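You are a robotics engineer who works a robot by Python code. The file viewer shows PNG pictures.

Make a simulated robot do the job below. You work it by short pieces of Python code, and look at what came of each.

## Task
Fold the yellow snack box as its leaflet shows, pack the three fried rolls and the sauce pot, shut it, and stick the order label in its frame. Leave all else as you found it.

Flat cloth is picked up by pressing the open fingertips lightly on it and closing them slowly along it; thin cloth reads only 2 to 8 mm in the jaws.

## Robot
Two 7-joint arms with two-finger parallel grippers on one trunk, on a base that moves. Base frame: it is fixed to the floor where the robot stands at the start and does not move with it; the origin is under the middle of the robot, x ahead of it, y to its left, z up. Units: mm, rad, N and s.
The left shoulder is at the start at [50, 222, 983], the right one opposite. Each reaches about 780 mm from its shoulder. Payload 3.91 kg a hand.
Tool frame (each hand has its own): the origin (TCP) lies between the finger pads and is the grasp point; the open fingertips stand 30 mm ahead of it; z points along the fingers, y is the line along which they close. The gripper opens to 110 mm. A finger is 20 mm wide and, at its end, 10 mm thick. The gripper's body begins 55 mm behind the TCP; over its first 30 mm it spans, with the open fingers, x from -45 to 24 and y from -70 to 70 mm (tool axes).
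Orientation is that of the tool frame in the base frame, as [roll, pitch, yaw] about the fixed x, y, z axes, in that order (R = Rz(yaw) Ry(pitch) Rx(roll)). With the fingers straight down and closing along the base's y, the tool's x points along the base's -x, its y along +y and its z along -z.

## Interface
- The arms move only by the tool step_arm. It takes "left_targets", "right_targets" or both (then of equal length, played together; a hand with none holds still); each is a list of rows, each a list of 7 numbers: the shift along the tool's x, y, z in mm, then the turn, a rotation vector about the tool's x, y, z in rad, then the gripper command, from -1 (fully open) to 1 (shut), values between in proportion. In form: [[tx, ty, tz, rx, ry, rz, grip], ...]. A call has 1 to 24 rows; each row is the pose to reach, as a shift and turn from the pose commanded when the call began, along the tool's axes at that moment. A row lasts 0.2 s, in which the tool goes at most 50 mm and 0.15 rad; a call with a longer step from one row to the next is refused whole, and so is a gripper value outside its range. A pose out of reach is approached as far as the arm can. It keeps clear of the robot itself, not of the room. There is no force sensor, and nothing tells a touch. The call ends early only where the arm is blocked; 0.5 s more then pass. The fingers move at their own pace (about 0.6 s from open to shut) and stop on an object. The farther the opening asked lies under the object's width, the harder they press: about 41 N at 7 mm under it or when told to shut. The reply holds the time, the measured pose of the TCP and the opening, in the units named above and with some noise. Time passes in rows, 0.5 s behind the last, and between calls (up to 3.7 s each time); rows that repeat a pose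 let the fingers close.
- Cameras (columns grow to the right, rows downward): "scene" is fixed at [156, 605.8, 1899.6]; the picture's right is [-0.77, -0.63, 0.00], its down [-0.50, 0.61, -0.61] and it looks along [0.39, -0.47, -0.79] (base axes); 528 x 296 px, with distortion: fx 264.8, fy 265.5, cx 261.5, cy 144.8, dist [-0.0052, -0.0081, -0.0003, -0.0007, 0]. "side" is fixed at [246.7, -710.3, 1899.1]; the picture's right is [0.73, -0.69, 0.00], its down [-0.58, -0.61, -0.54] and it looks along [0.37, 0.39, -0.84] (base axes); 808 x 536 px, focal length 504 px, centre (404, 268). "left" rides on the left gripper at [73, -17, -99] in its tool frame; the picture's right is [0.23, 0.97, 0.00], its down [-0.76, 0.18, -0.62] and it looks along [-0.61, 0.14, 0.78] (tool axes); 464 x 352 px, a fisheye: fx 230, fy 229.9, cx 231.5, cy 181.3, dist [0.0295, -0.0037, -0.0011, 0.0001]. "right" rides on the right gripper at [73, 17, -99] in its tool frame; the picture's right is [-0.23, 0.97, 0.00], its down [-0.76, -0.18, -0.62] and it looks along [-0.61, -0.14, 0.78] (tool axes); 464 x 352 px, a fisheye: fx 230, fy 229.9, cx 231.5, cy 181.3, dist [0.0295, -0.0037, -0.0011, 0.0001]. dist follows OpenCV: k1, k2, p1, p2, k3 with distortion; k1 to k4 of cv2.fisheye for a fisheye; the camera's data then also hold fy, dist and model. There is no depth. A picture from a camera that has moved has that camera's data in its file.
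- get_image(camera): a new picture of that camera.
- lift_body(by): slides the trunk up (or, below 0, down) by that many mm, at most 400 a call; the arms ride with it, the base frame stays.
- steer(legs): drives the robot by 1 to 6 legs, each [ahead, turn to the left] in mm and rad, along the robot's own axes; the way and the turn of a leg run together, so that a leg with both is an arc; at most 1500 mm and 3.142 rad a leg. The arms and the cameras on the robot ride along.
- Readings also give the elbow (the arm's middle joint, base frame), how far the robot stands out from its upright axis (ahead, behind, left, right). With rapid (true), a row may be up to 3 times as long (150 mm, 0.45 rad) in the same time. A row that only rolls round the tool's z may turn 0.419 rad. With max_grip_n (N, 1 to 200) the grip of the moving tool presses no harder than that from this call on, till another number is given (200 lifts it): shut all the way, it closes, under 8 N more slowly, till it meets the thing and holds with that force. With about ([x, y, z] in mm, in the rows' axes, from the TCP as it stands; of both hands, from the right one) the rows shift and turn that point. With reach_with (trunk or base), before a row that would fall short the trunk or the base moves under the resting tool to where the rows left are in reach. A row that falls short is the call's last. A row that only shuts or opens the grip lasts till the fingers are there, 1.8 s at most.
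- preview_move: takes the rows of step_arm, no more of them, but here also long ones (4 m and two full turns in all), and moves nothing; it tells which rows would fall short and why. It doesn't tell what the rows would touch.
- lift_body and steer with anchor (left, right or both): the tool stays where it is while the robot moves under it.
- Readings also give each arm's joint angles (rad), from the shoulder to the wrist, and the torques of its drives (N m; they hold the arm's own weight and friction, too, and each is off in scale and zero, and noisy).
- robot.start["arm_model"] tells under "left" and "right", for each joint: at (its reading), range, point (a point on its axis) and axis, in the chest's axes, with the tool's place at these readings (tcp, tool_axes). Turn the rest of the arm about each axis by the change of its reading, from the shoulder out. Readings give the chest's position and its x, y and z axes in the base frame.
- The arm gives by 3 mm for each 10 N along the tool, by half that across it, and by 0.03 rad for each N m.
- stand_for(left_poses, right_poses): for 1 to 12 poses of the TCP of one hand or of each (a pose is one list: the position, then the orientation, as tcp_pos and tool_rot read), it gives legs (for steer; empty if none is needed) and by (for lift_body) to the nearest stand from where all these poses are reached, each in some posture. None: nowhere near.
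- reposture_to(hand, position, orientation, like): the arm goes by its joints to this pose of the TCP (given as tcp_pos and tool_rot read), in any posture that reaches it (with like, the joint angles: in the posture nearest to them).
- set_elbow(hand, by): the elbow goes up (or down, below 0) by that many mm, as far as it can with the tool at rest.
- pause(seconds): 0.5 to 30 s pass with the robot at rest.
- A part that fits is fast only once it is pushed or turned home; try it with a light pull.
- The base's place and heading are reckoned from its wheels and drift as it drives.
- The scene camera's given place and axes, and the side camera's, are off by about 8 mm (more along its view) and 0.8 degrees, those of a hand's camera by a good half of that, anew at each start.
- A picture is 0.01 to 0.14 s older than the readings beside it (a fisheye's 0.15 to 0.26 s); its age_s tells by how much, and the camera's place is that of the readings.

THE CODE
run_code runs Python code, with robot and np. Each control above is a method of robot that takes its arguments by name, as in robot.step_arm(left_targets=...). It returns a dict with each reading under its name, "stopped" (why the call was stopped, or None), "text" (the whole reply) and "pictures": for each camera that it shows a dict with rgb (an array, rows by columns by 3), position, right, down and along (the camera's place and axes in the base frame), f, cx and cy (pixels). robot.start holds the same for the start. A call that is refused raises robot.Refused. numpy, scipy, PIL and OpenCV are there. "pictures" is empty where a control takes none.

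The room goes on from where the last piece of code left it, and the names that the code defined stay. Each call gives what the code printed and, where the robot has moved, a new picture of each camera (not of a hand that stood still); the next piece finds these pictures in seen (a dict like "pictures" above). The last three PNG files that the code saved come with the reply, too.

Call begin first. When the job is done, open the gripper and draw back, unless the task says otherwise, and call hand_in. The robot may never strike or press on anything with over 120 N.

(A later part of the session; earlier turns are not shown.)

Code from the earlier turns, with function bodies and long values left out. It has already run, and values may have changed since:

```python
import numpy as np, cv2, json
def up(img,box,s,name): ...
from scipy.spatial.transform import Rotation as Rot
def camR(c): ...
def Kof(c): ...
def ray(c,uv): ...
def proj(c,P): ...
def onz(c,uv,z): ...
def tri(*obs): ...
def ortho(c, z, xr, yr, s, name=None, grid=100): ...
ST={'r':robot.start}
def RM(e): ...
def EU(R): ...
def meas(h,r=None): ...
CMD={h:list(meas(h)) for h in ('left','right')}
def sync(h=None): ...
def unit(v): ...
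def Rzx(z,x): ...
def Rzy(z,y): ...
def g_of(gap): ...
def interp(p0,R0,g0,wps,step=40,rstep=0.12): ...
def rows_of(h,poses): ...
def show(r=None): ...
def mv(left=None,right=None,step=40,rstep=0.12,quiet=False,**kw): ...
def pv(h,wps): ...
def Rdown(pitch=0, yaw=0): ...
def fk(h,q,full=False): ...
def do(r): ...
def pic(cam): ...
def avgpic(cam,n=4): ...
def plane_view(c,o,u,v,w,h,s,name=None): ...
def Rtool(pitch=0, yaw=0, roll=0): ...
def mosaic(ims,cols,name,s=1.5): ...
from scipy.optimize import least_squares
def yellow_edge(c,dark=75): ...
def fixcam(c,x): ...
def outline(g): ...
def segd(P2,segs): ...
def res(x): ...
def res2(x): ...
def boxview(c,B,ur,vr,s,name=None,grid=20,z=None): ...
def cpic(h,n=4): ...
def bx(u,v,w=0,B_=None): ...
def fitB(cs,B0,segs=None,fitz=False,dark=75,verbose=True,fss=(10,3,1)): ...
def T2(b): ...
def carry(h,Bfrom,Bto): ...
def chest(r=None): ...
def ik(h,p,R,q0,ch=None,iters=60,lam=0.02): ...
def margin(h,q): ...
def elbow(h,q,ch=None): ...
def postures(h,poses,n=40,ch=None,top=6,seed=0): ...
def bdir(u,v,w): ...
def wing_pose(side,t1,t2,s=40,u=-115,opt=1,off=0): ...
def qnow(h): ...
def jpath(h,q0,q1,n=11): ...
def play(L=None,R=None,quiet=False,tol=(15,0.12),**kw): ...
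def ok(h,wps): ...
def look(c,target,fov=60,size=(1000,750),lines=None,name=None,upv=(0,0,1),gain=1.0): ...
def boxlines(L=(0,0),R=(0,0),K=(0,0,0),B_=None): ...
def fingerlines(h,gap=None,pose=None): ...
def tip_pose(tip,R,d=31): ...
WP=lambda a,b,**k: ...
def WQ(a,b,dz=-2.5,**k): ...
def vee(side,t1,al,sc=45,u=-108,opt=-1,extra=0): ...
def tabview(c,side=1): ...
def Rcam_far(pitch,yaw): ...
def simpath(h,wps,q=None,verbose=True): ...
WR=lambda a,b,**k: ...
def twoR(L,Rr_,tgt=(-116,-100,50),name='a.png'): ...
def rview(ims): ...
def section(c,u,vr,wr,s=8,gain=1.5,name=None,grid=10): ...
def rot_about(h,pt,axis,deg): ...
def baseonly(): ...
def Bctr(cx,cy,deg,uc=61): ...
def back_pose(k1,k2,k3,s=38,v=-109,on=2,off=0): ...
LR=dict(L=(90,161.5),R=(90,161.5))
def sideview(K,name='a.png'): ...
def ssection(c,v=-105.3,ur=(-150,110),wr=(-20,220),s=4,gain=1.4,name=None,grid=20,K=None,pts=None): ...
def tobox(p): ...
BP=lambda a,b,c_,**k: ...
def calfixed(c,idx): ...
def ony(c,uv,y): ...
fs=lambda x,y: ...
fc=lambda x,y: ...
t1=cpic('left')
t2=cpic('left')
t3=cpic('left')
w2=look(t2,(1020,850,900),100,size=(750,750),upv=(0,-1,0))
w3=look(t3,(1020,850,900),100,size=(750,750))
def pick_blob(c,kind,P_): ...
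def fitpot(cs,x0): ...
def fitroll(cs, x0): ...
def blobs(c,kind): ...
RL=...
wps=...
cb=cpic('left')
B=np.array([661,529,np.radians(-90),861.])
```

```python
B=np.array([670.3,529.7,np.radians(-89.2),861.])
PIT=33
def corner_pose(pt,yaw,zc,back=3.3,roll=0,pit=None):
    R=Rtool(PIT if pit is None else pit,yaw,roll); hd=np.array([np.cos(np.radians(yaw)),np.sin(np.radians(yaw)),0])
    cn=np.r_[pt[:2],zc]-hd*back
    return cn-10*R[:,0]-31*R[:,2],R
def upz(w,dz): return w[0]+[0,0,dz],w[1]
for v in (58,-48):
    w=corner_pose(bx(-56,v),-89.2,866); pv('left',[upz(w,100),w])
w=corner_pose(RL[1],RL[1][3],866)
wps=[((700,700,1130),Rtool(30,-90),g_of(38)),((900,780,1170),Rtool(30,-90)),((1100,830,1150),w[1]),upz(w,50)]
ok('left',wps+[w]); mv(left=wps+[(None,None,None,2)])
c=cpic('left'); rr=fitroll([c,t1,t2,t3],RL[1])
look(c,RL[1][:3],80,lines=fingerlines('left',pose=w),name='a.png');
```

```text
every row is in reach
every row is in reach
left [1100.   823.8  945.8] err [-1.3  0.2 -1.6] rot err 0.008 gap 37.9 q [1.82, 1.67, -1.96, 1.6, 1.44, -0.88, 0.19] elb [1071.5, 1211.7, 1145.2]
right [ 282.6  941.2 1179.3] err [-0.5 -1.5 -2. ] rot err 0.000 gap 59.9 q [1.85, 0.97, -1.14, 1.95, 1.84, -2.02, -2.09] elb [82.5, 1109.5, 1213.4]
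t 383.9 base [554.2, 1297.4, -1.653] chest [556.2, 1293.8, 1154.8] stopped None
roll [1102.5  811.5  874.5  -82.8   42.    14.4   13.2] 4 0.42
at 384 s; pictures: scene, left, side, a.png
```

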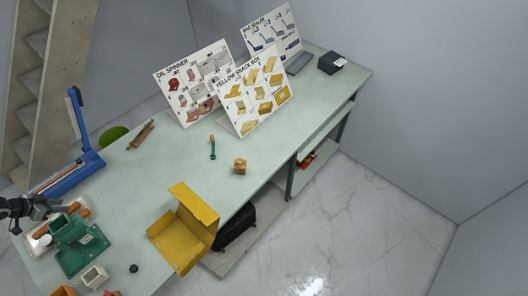

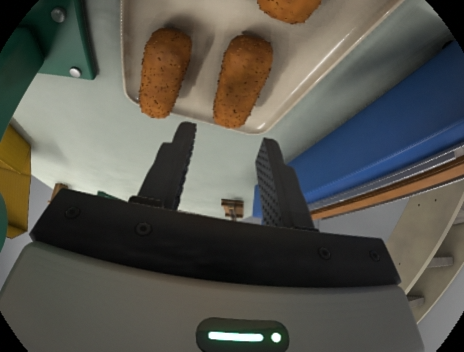

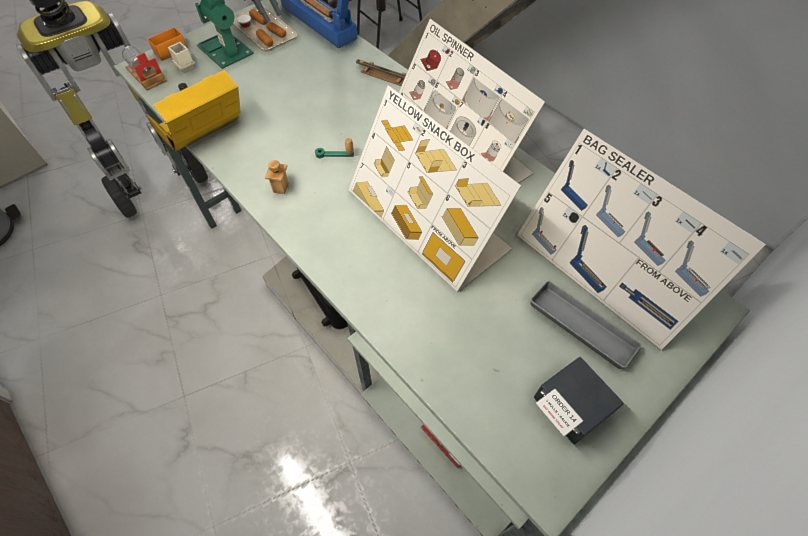

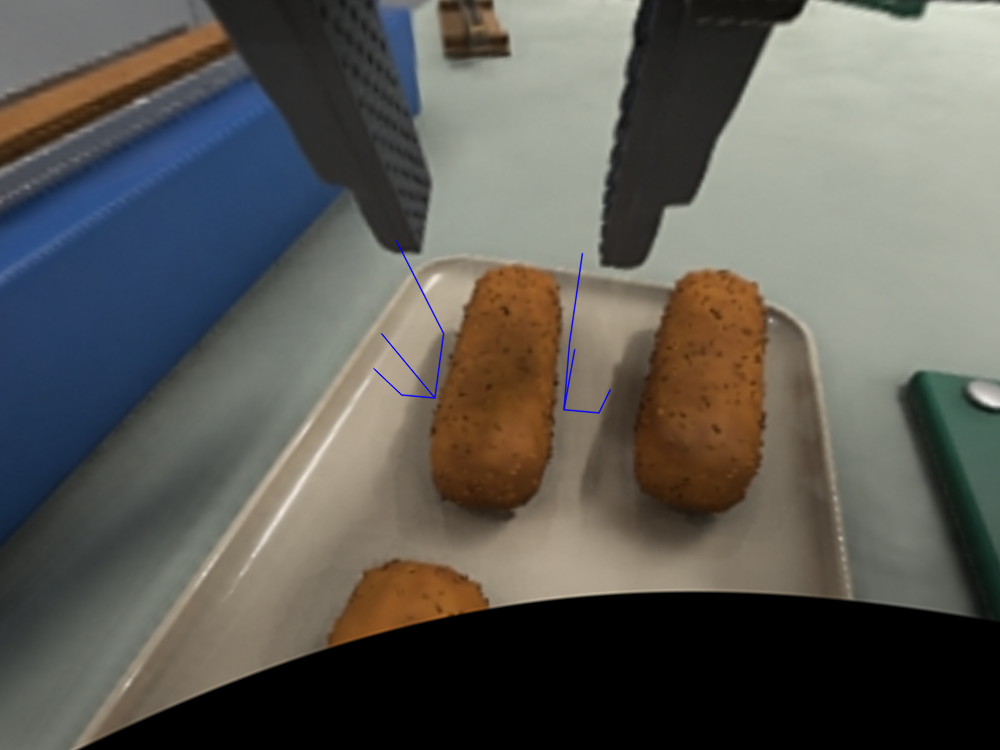

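```python
mv(left=[upz(w,15),w,(None,None,None,2)],step=12,max_grip_n=5)
r=mv(left=[(None,None,1.0,3)],max_grip_n=5,quiet=True); print(r['left_finger_gap'])
r=mv(left=[(None,None,None,2),upz(w,40),(None,None,None,2)],step=10)
c=cpic('left'); look(c,meas('left')[0],80,name='a.png');
```

```text
left [1101.8  824.5  896.1] err [ 0.5  0.9 -1.3] rot err 0.010 gap 37.9 q [1.73, 1.62, -2.04, 1.55, 1.44, -0.7, 0.21] elb [1071.1, 1200.1, 1145.8]
right [ 282.5  941.2 1179.3] err [-0.6 -1.5 -2. ] rot err 0.000 gap 59.9 q [1.85, 0.97, -1.14, 1.95, 1.84, -2.02, -2.09] elb [82.5, 1109.5, 1213.4]
t 385.4 base [554.2, 1297.4, -1.653] chest [556.2, 1293.8, 1154.8] stopped None
29.2
left [1102.1  823.9  937.5] err [0.8 0.3 0.1] rot err 0.010 gap 29.2 q [1.77, 1.66, -1.94, 1.59, 1.44, -0.84, 0.19] elb [1067.7, 1209.4, 1144.7]
right [ 282.6  941.2 1179.3] err [-0.5 -1.5 -2. ] rot err 0.000 gap 59.9 q [1.85, 0.97, -1.14, 1.95, 1.84, -2.02, -2.09] elb [82.5, 1109.5, 1213.4]
t 388.5 base [554.2, 1297.4, -1.653] chest [556.2, 1293.8, 1154.8] stopped None
at 389 s; pictures: scene, left, side, a.png
```

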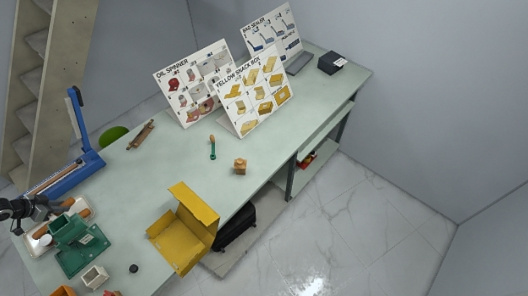

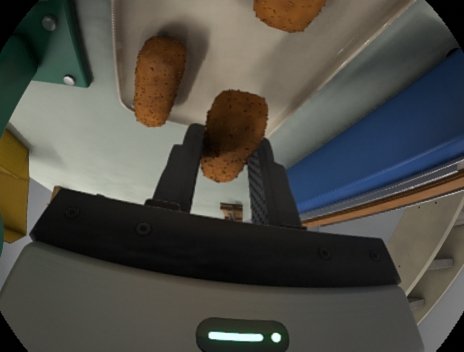

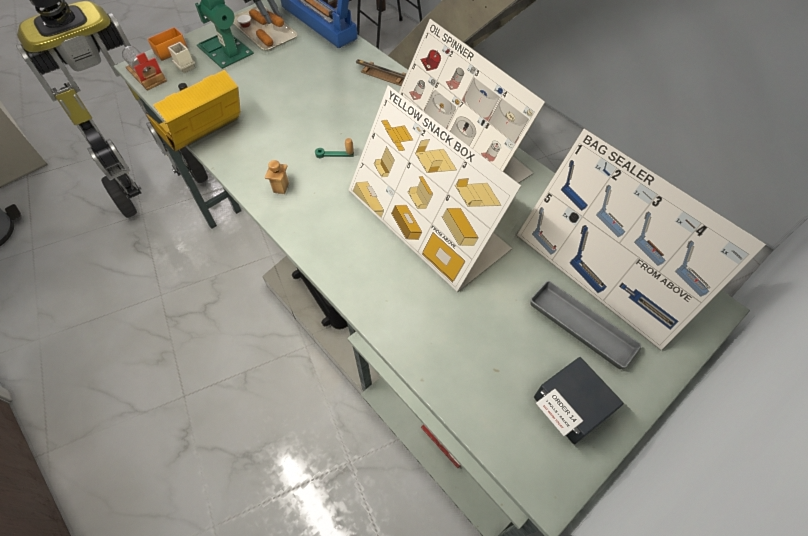

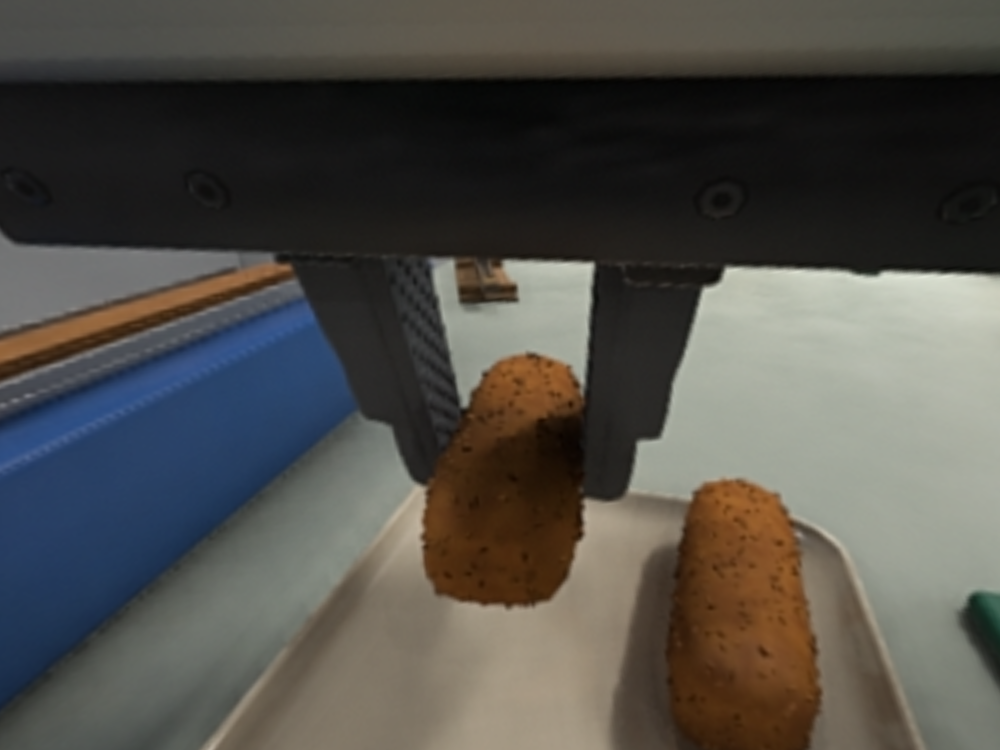

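```python
def to_box(wp):
    p,R=CMD['left']
    wps=[(np.r_[p[:2],1140],R),((900,760,1150),wp[1]),(np.r_[wp[0][0],wp[0][1]+40,1100],wp[1]),upz(wp,60)]
    ok('left',wps+[wp]); mv(left=wps+[(None,None,None,2)],step=25,rstep=0.08)
wp=corner_pose(bx(-55,57),-89.2,865.5)
to_box(wp)
c=cpic('left'); look(c,bx(-60,30,10),100,lines=boxlines(K=(50,18,92),**LR)+fingerlines('left',pose=wp,gap=34),name='a.png');
```

```text
left [725.8 596.4 953.3] err [-0.6 -0.9 -3.6] rot err 0.005 gap 29.2 q [1.58, 0.48, -1.74, 1.02, 1.27, -0.99, 0.77] elb [872.4, 943.4, 1151.2]
right [ 282.6  941.3 1179.4] err [-0.5 -1.4 -1.9] rot err 0.000 gap 59.9 q [1.88, 0.97, -1.16, 1.94, 1.85, -2.01, -2.1] elb [81.7, 1110.9, 1211.9]
t 396.2 base [554.2, 1297.4, -1.653] chest [555.6, 1294.9, 1151.9] stopped None
at 396 s; pictures: scene, left, side, a.png
```

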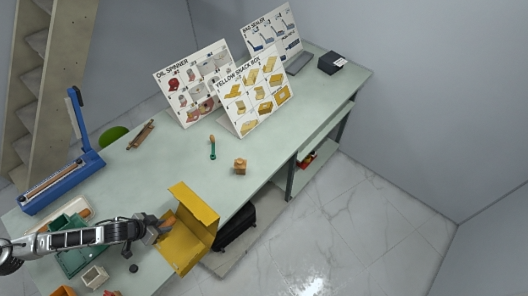

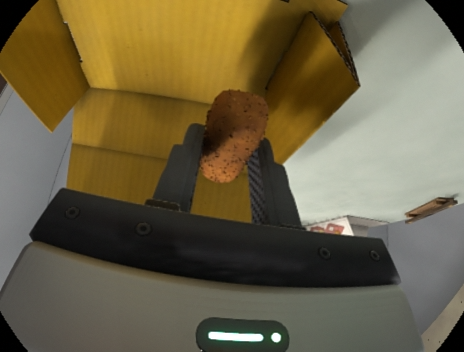

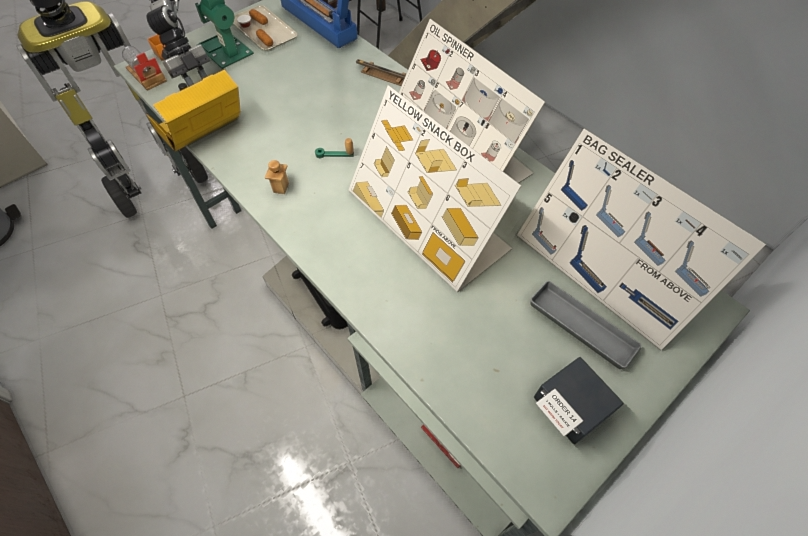

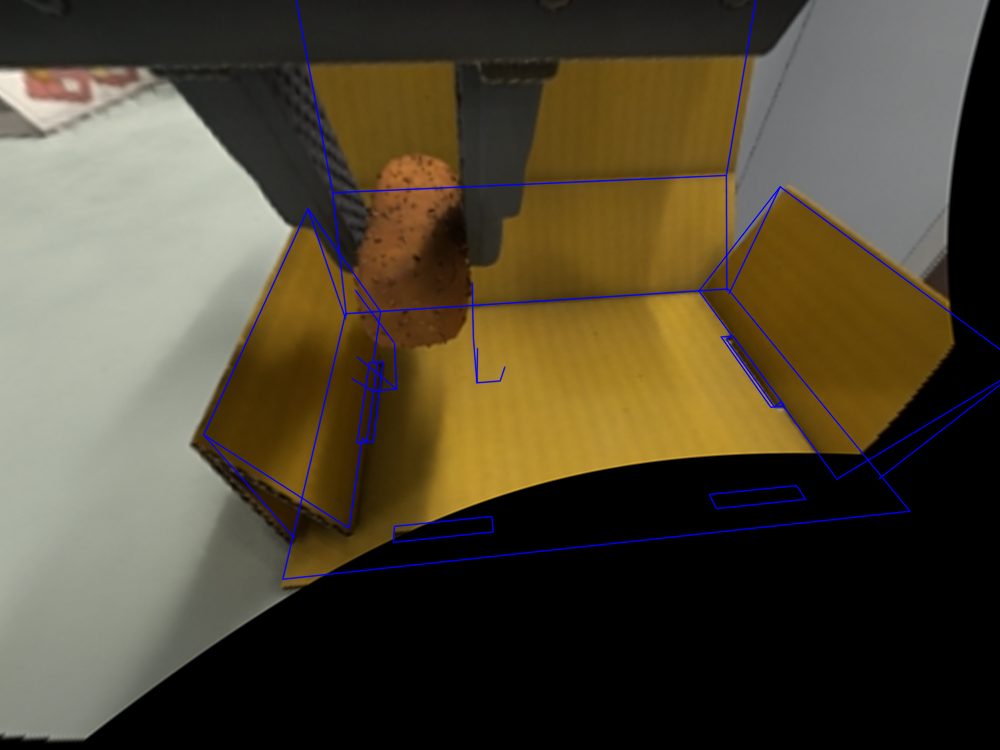

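```python
def settle(h,w,n=2,lim=6):
    off=np.zeros(3)
    for i in range(n):
        mv(**{h:[(w[0]+off,w[1],None,2)]},quiet=True,step=12); e=meas(h)[0]-w[0]
        if np.abs(e).max()<1.0: break
        off=np.clip(off-e,-lim,lim)
    return off
def put(wp,gap=35):
    off=settle('left',upz(wp,12))
    mv(left=[(wp[0]+off,wp[1],None,3),(None,None,None,2)],quiet=True); print('down err',meas('left')[0]-wp[0],ST['r']['left_finger_gap'])
    mv(left=[(None,None,g_of(gap),3)],quiet=True); print(ST['r']['left_finger_gap'])
    mv(left=[(wp[0]+off+[0,0,35],None),(wp[0]+off+[0,15,110],None),(None,None,None,2)],step=12,quiet=True)
put(wp)
c=cpic('left'); look(c,bx(-60,10,10),80,lines=boxlines(K=(50,18,92),**LR),name='a.png');
```

```text
down err [0.6 1.8 0.9] 29.2
35.1
at 403 s; pictures: scene, left, side, a.png
```

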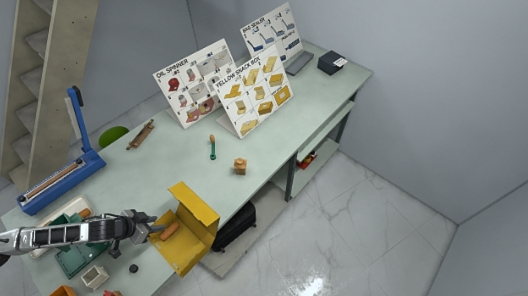

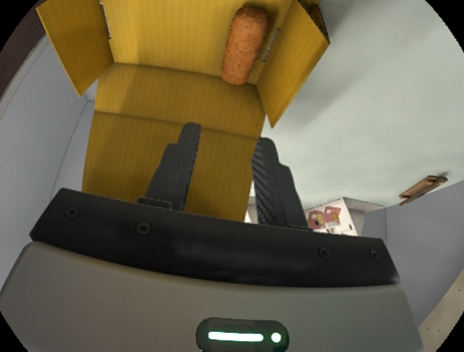

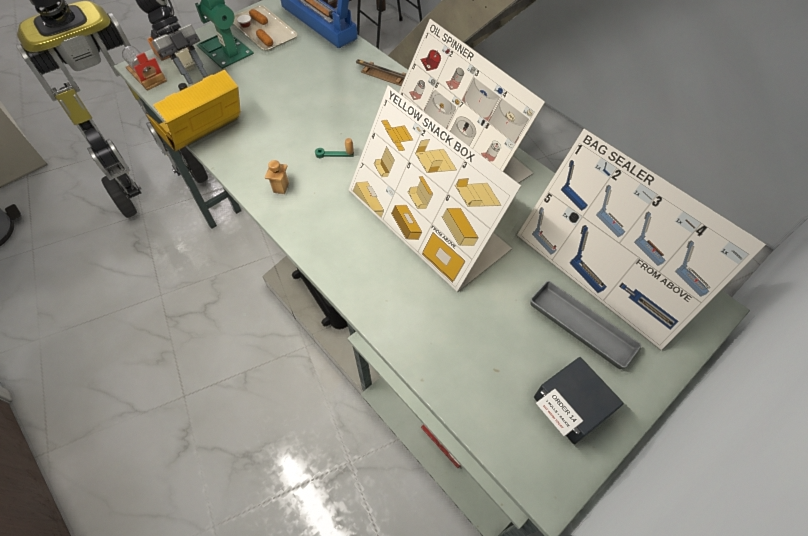

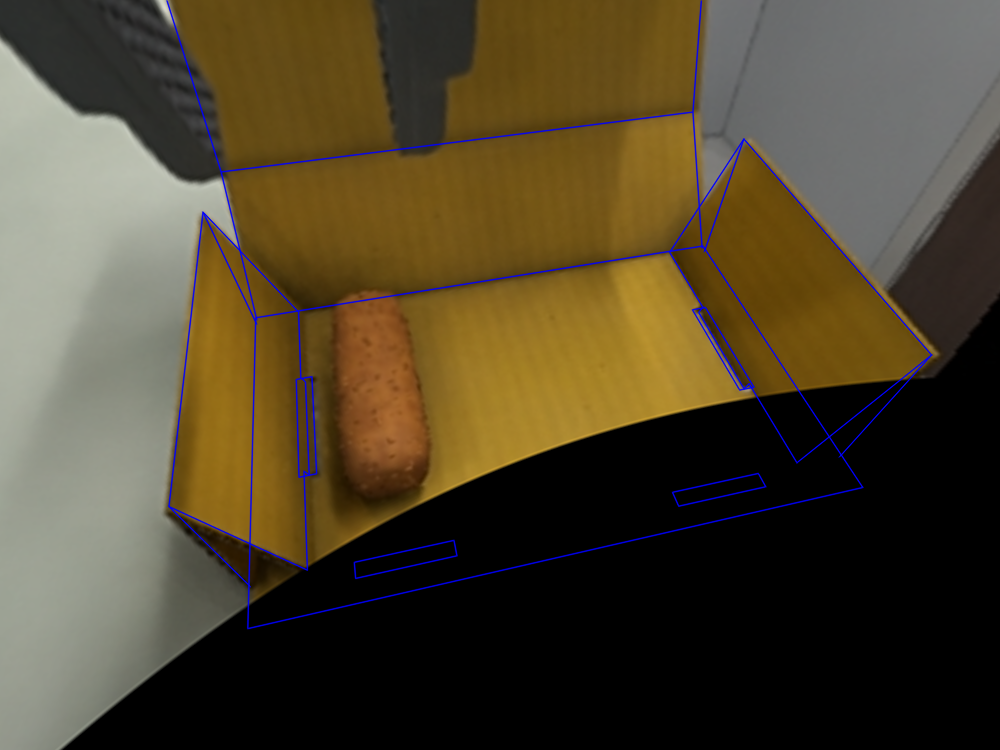

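```python
def to_tray(w,gap=37,x=None):
    p,R=CMD['left']
    wps=[(np.r_[p[0],p[1]+30,1120],R,g_of(gap)),((900,780,1150),w[1]),(np.r_[w[0][0] if x is None else x,w[0][1],1140],w[1]),upz(w,50)]
    ok('left',wps+[w]); mv(left=wps+[(None,None,None,2)],quiet=True)
ax=np.array([np.cos(np.radians(RL[2][3])),np.sin(np.radians(RL[2][3])),0])
w=corner_pose(RL[2][:3]+24*ax,RL[2][3],867)
to_tray(w)
c=cpic('left'); look(c,RL[2][:3]+24*ax,80,lines=fingerlines('left',pose=w),name='a.png'); show()
```

```text
left [1098.7  905.7  947.6] err [-0.  -2.5 -0.8] rot err 0.007 gap 36.9 q [2.06, 2.01, -2.02, 1.84, 1.35, -1.04, 0.05] elb [1057.4, 1295.8, 1098.4]
right [ 282.5  941.2 1179.2] err [-0.6 -1.5 -2.1] rot err 0.000 gap 59.9 q [1.86, 0.98, -1.16, 1.96, 1.85, -2.01, -2.09] elb [78.8, 1112.3, 1216.8]
t 407.7 base [554.2, 1297.4, -1.653] chest [557.3, 1295.2, 1157.3] stopped None
at 408 s; pictures: scene, left, side, a.png
```

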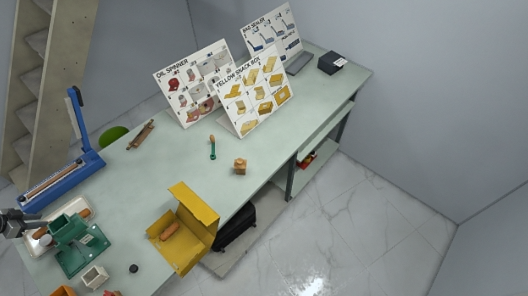

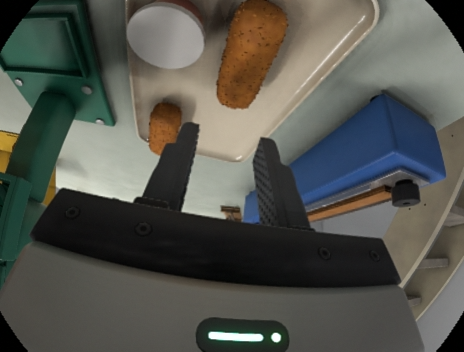

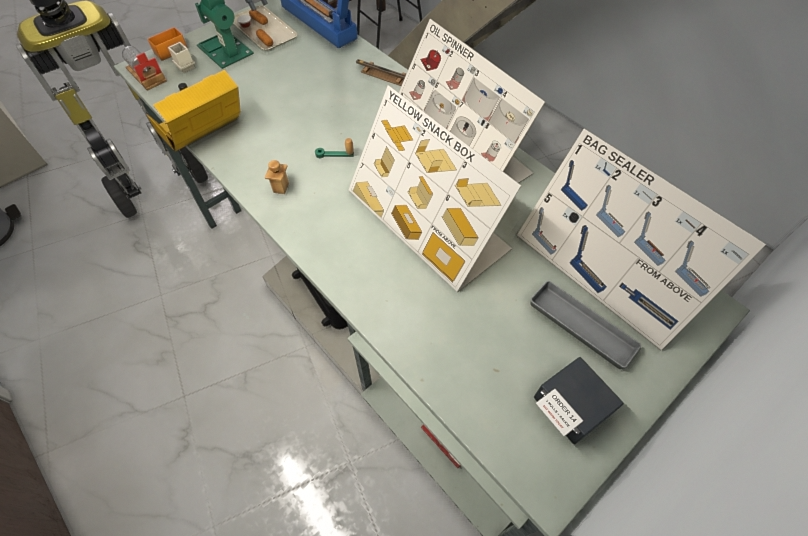

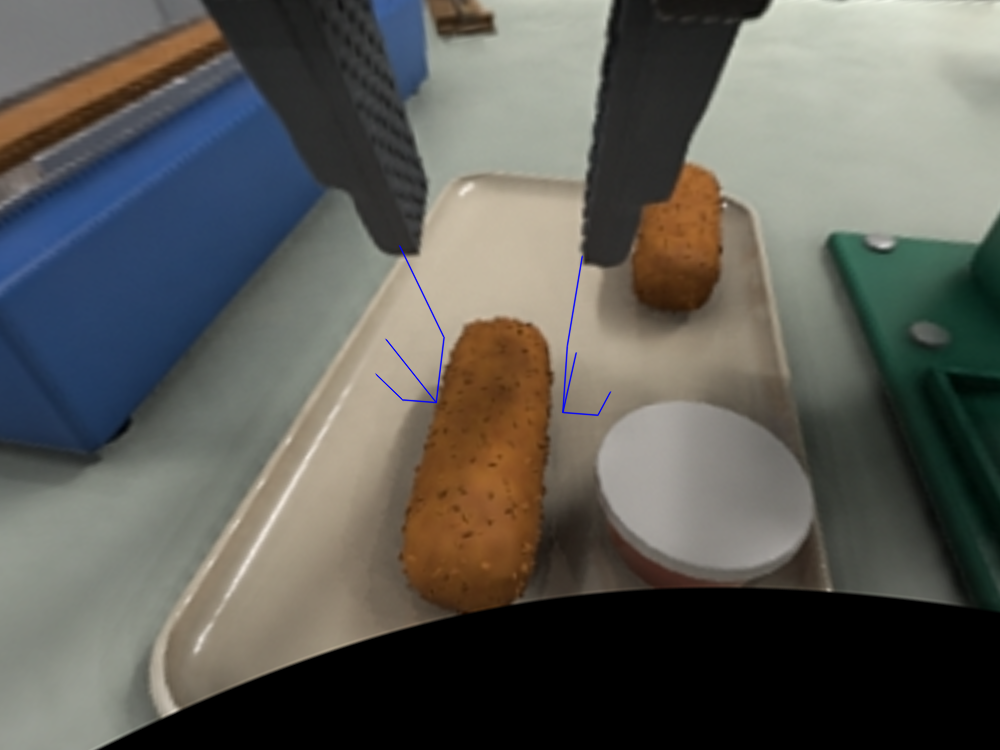

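```python
off=settle('left',upz(w,25))
mv(left=[(w[0]+off,w[1],None,3),(None,None,None,2)],quiet=True); print(meas('left')[0]-w[0])
r=mv(left=[(None,None,1.0,3)],max_grip_n=5,quiet=True); print(r['left_finger_gap'])
d=np.array([3,-66,0.])
mv(left=[(w[0]+off+[0,0,2.5],None,None,2),(w[0]+off+d+[0,0,2.5],None),(w[0]+off+d,None,None,2),(None,None,g_of(37),3)],step=10,quiet=True)
w2_=corner_pose(RL[2][:3]+d,RL[2][3],866)
mv(left=[(w2_[0]+off,None),(None,None,None,2)],step=10,quiet=True)
c=cpic('left'); a=look(c,meas('left')[0],80,size=(700,550))['rgb']
r=mv(left=[(None,None,1.0,3)],max_grip_n=5,quiet=True); print(r['left_finger_gap'],meas('left')[0]-w2_[0])
r=mv(left=[(None,None,None,2),upz(w2_,40),(None,None,None,2)],step=10)
c=cpic('left'); b=look(c,meas('left')[0],80,size=(700,550))['rgb']; mosaic([a,b],2,'a.png',1)
```

```text
[ 0.3 -0.3 -0. ]
29.4
29.4 [-0.5 -0.1 -0.8]
left [1099.4  867.   936.8] err [-0.3  0.9 -0.6] rot err 0.003 gap 29.4 q [1.98, 1.84, -2.07, 1.72, 1.39, -0.92, 0.1] elb [1068.5, 1256.9, 1124.3]
right [ 282.6  941.1 1179.3] err [-0.5 -1.6 -2. ] rot err 0.000 gap 59.9 q [1.86, 0.98, -1.16, 1.96, 1.85, -2.01, -2.09] elb [79.7, 1111.2, 1215.0]
t 419.5 base [554.2, 1297.4, -1.653] chest [555.7, 1294.6, 1156.3] stopped None
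at 420 s; pictures: scene, left, side, a.png
```

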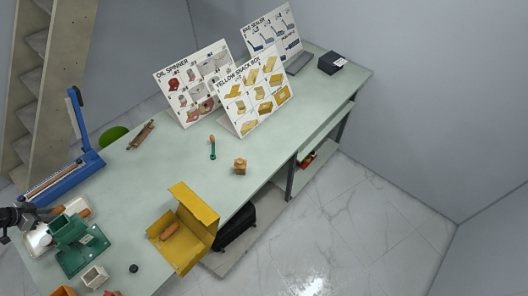

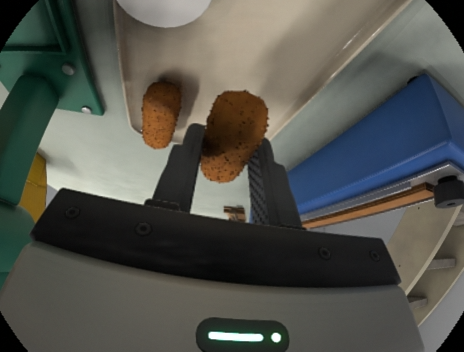

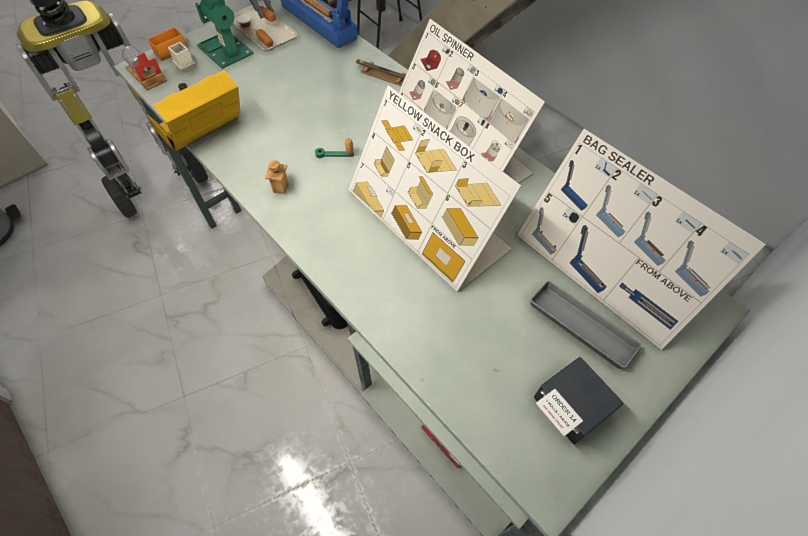

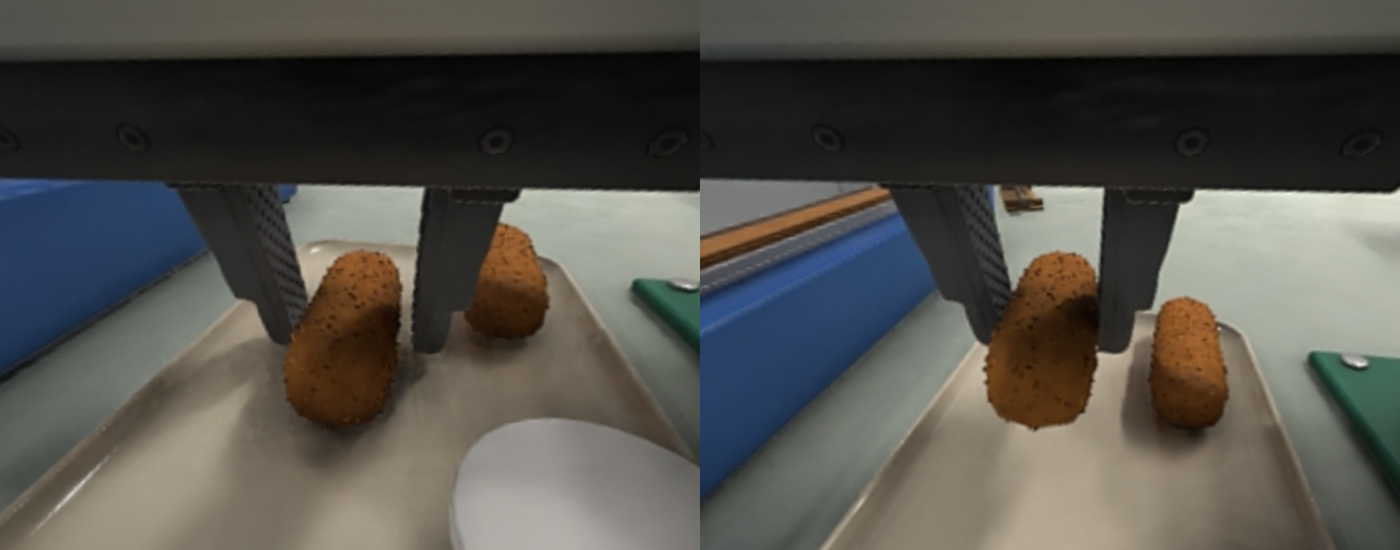

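```python
wp=corner_pose(bx(-55,11),-89.2,865.5)
to_box(wp); put(wp)
c=cpic('left'); look(c,bx(-60,10,10),80,size=(800,500),lines=boxlines(K=(50,18,92),**LR),name='a.png');
w=corner_pose(RL[0],RL[0][3],867,roll=-6)
print(np.round(w[1],2).tolist())
hp=w[0]+np.array([[24,70,-55],[24,-70,-55],[-45,70,-55],[-45,-70,-55],[-45,70,-85],[-45,-70,-85]])@w[1].T; print(hp)
```

```text
left [680.2 595.4 953.6] err [-0.2 -1.2 -3.3] rot err 0.001 gap 29.4 q [1.6, 0.37, -1.79, 0.96, 1.29, -0.99, 0.84] elb [837.2, 935.9, 1151.8]
right [ 282.6  941.3 1179.4] err [-0.5 -1.4 -1.9] rot err 0.000 gap 59.9 q [1.87, 0.97, -1.16, 1.94, 1.85, -2.02, -2.1] elb [82.1, 1105.8, 1216.1]
t 427.7 base [554.2, 1297.4, -1.653] chest [557.1, 1293.4, 1151.4] stopped None
down err [0.1 1.5 0.8] 29.4
35.2
[[0.01, 0.99, -0.13], [0.84, -0.08, -0.54], [-0.54, -0.1, -0.83]]
[[1128.2  855.1  923.8]
 [ 989.5  866.3  938.5]
 [1127.5  797.1  961.2]
 [ 988.7  808.3  975.8]
 [1131.4  813.2  986.2]
 [ 992.7  824.4 1000.9]]
at 434 s; pictures: scene, left, side, a.png
```

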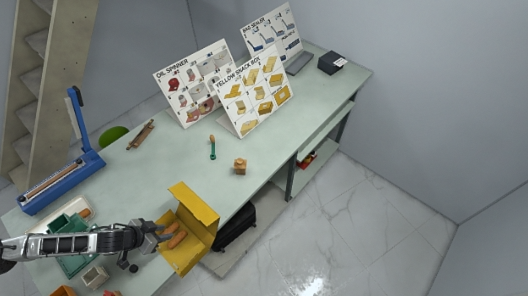

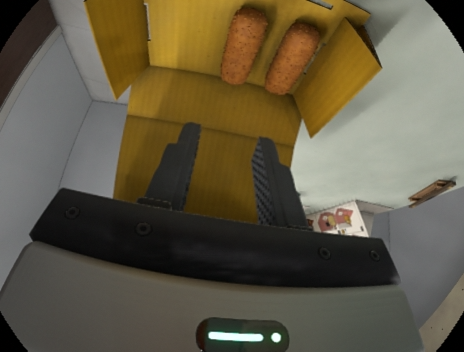

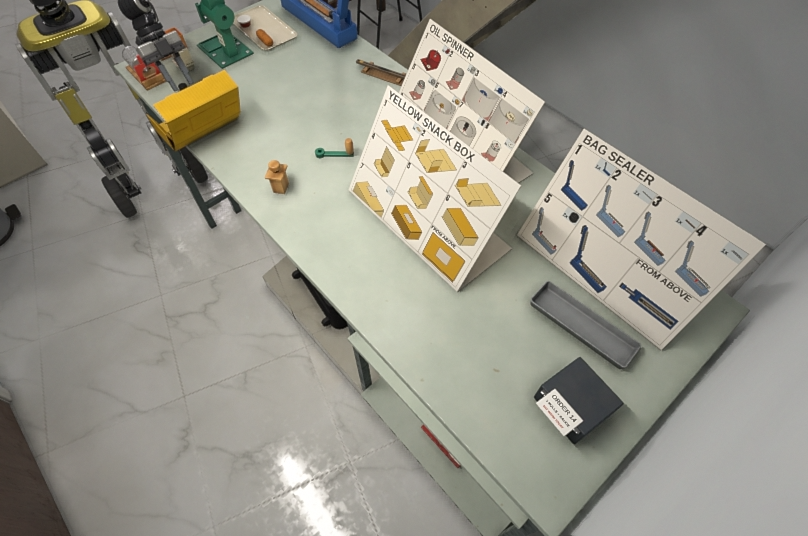

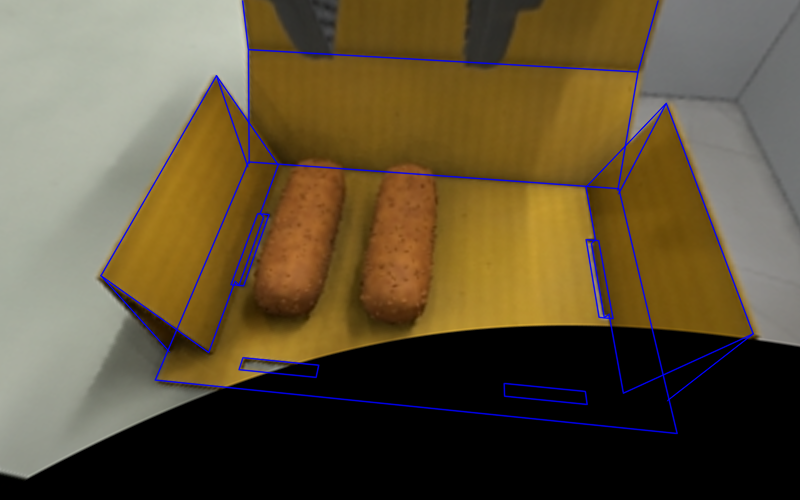

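```python
w=corner_pose(RL[0],RL[0][3],867.5,roll=-5)
to_tray(w,x=1085)
c=cpic('left'); a=look(c,RL[0][:3],90,size=(700,550),lines=fingerlines('left',pose=w))['drawn']
off=settle('left',upz(w,25))
mv(left=[(w[0]+off,w[1],None,3),(None,None,None,2)],quiet=True); print(meas('left')[0]-w[0])
r=mv(left=[(None,None,1.0,3)],max_grip_n=5,quiet=True); print(r['left_finger_gap'])
r=mv(left=[(None,None,None,2),upz(w,20),(w[0]+[35,0,50],None),(None,None,None,2)],step=10)
c=cpic('left'); b=look(c,meas('left')[0],80,size=(700,550))['rgb']; mosaic([a,b],2,'a.png',1)
```

```text
[-0.7 -0.  -1.8]
29.1
left [1086.9  810.3  947.5] err [ 1.1 -0.8 -1.3] rot err 0.005 gap 29.1 q [1.48, 1.61, -1.67, 1.47, 1.79, -0.84, -0.21] elb [1068.7, 1194.2, 1155.8]
right [ 282.5  941.2 1179.3] err [-0.6 -1.5 -2. ] rot err 0.000 gap 59.9 q [1.85, 0.98, -1.16, 1.97, 1.84, -2.0, -2.09] elb [82.7, 1112.1, 1219.5]
t 445.6 base [554.2, 1297.4, -1.653] chest [556.7, 1294.3, 1160.4] stopped None
at 446 s; pictures: scene, left, side, a.png
```

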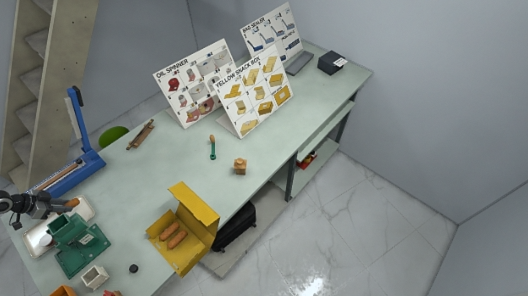

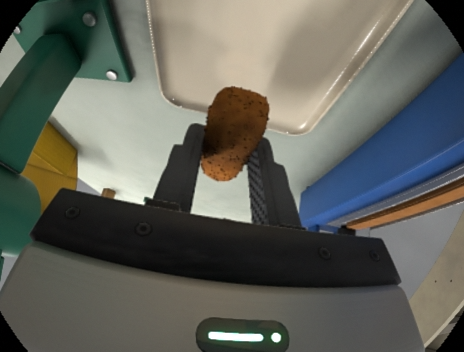

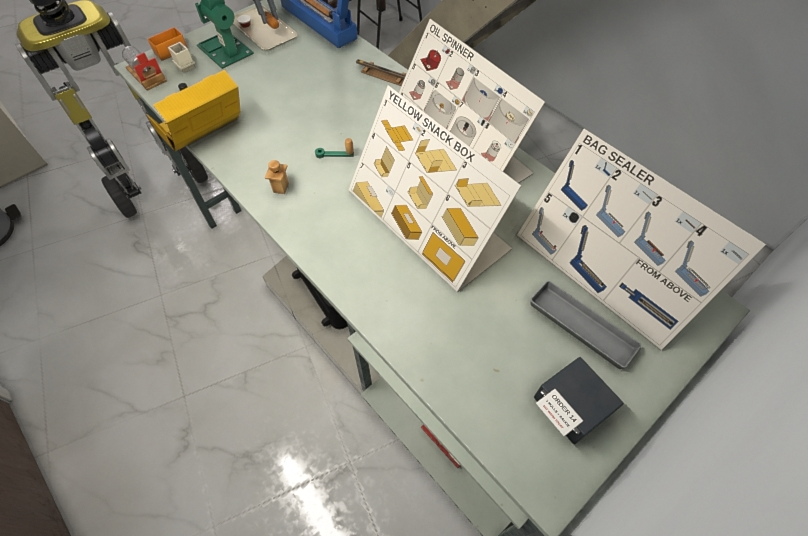

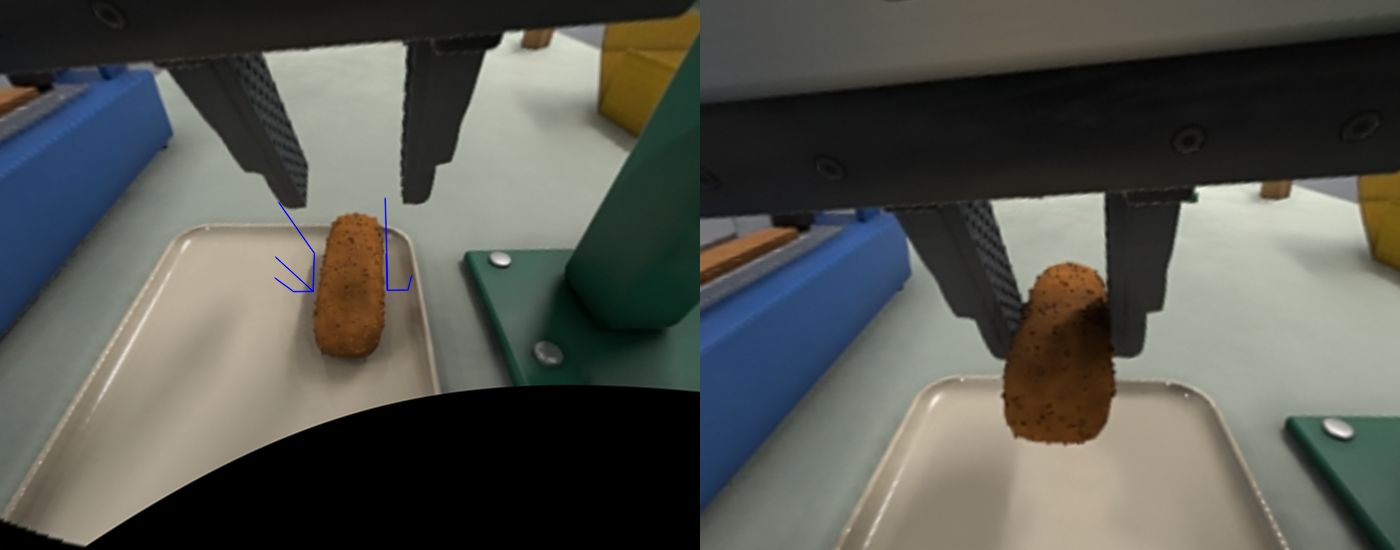

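```python
wp=corner_pose(bx(-55,-35),-89.2,866)
to_box(wp); put(wp)
c=cpic('left'); a=look(c,bx(-60,10,10),80,size=(700,500),lines=boxlines(K=(50,18,92),**LR))['drawn']
pp=lambda v,z=866: corner_pose(bx(-55,v),-89.2,z)
ok('left',[upz(pp(-68),60),pp(-68),pp(-19)])
mv(left=[upz(pp(-68),70)+(1.0,),(None,None,None,3)],quiet=True)
off=settle('left',upz(pp(-68),35))
mv(left=[(pp(-68)[0]+off,None),(None,None,None,2)],step=10)
c=cpic('left'); b=look(c,bx(-60,-20,10),100,size=(700,500))['drawn']; mosaic([a,b],2,'a.png',1)
```

```text
left [635.7 594.9 954.3] err [ 1.3 -1.1 -3.1] rot err 0.006 gap 29.1 q [1.5, 0.25, -1.6, 0.86, 1.13, -1.07, 0.84] elb [803.0, 928.1, 1137.1]
right [ 282.5  941.1 1179.3] err [-0.6 -1.6 -2. ] rot err 0.000 gap 59.9 q [1.86, 0.98, -1.17, 1.96, 1.84, -2.0, -2.09] elb [78.8, 1114.9, 1218.8]
t 453.5 base [554.2, 1297.4, -1.653] chest [556.0, 1294.3, 1160.0] stopped None
down err [ 0.5 -0.   0.8] 29.1
34.8
left [601.8 594.1 896.3] err [-0.5 -1.7 -4.9] rot err 0.008 gap 0.1 q [1.39, 0.1, -1.59, 0.66, 1.07, -0.99, 0.83] elb [756.8, 935.1, 1103.3]
right [ 282.5  941.2 1179.3] err [-0.6 -1.5 -2. ] rot err 0.000 gap 59.9 q [1.85, 0.98, -1.16, 1.96, 1.84, -2.0, -2.09] elb [79.8, 1113.8, 1217.3]
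t 466.5 base [554.2, 1297.4, -1.653] chest [556.7, 1293.1, 1161.4] stopped None
at 466 s; pictures: scene, left, side, a.png
```

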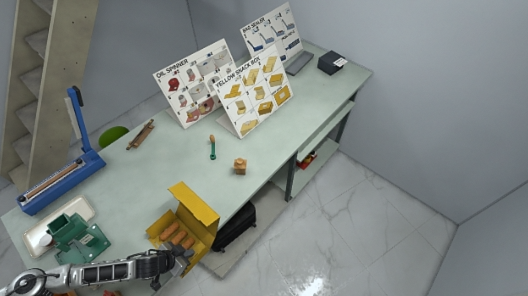

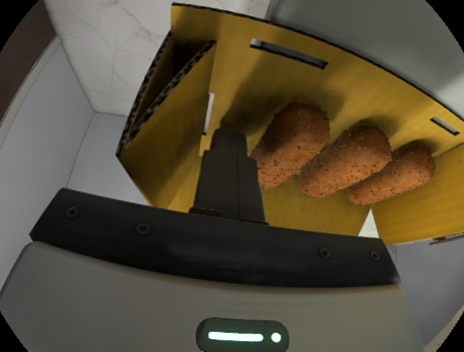

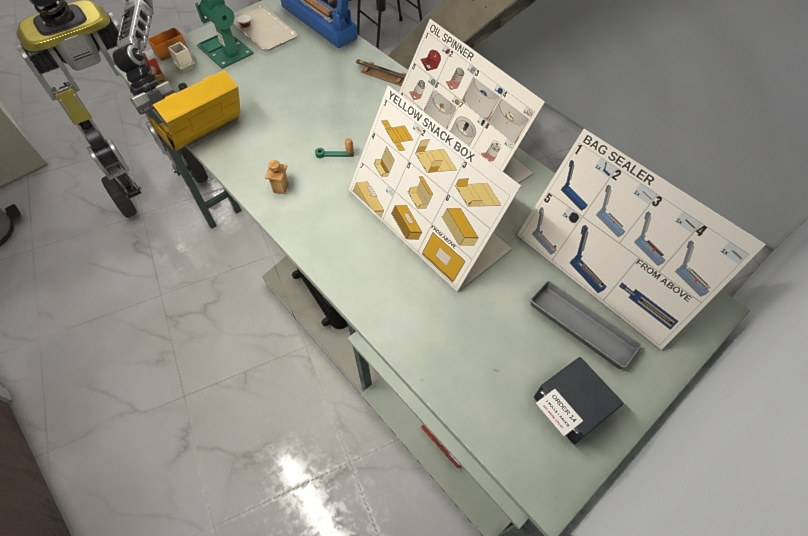

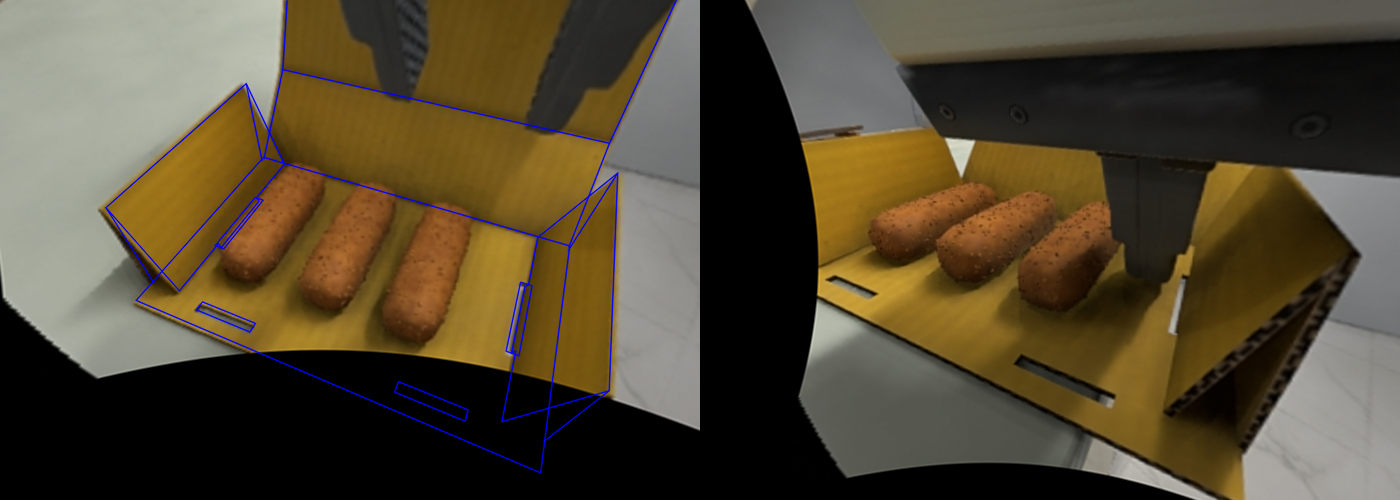

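```python
look(c,bx(-80,0,10),100,lines=boxlines(K=(50,18,92),**LR),name='a.png');
```

```text
at 466 s; pictures: a.png
```

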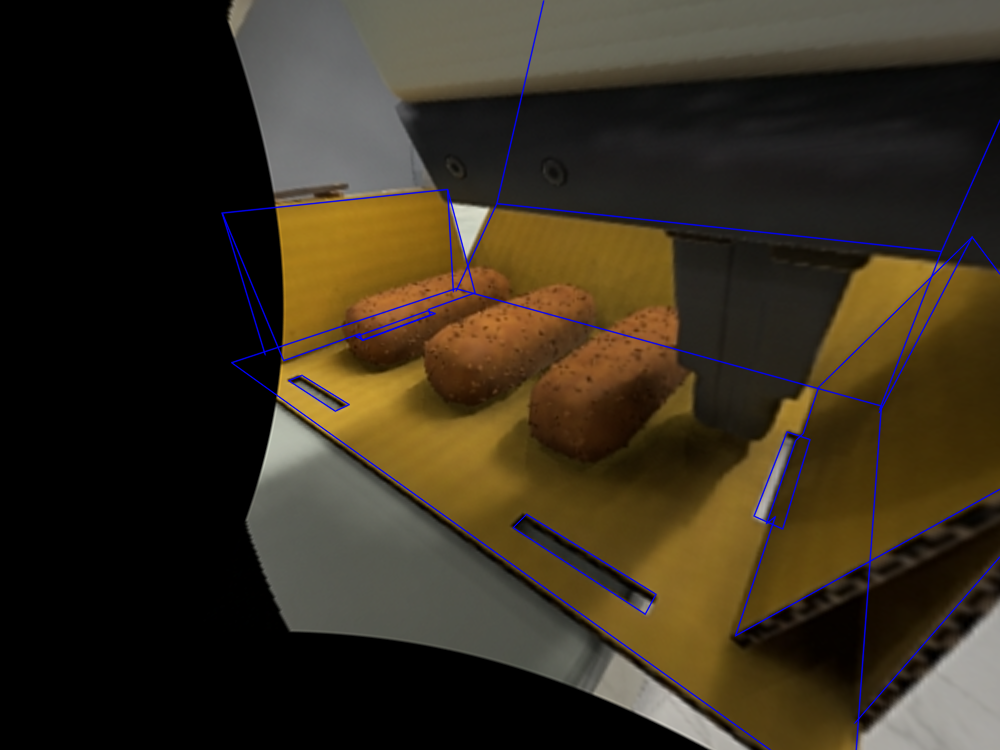

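```python
mv(left=[(pp(-45)[0]+off+[0,0,1],None),(pp(-32)[0]+off+[0,0,1],None),(None,None,None,2)],step=5)
c=cpic('left'); a=look(c,bx(-80,10,10),100,size=(700,500),lines=boxlines(K=(50,18,92),**LR))['drawn']
mv(left=[(pp(-20)[0]+off+[0,0,1],None),(None,None,None,2)],step=4)
c=cpic('left'); b=look(c,bx(-80,10,10),100,size=(700,500),lines=boxlines(K=(50,18,92),**LR))['drawn']; mosaic([a,b],2,'a.png',1)
```

```text
left [638.2 596.5 898. ] err [-0.1  0.2 -4.2] rot err 0.008 gap 0.1 q [1.4, 0.22, -1.62, 0.8, 1.09, -0.98, 0.84] elb [795.8, 932.5, 1109.8]
right [ 282.4  941.2 1179.3] err [-0.7 -1.5 -2. ] rot err 0.000 gap 59.9 q [1.85, 0.98, -1.16, 1.96, 1.84, -2.0, -2.09] elb [79.9, 1112.4, 1216.5]
t 468.5 base [554.2, 1297.4, -1.653] chest [557.2, 1293.8, 1159.3] stopped None
left [649.3 595.7 899.8] err [-1.  -0.8 -2.4] rot err 0.008 gap 0.1 q [1.4, 0.26, -1.62, 0.83, 1.09, -0.98, 0.84] elb [806.8, 937.0, 1108.0]
right [ 282.5  941.2 1179.3] err [-0.6 -1.5 -2. ] rot err 0.000 gap 59.9 q [1.85, 0.98, -1.16, 1.96, 1.84, -2.0, -2.09] elb [79.9, 1112.4, 1216.5]
t 469.6 base [554.2, 1297.4, -1.653] chest [557.1, 1293.8, 1159.3] stopped None
at 470 s; pictures: scene, left, side, a.png
```

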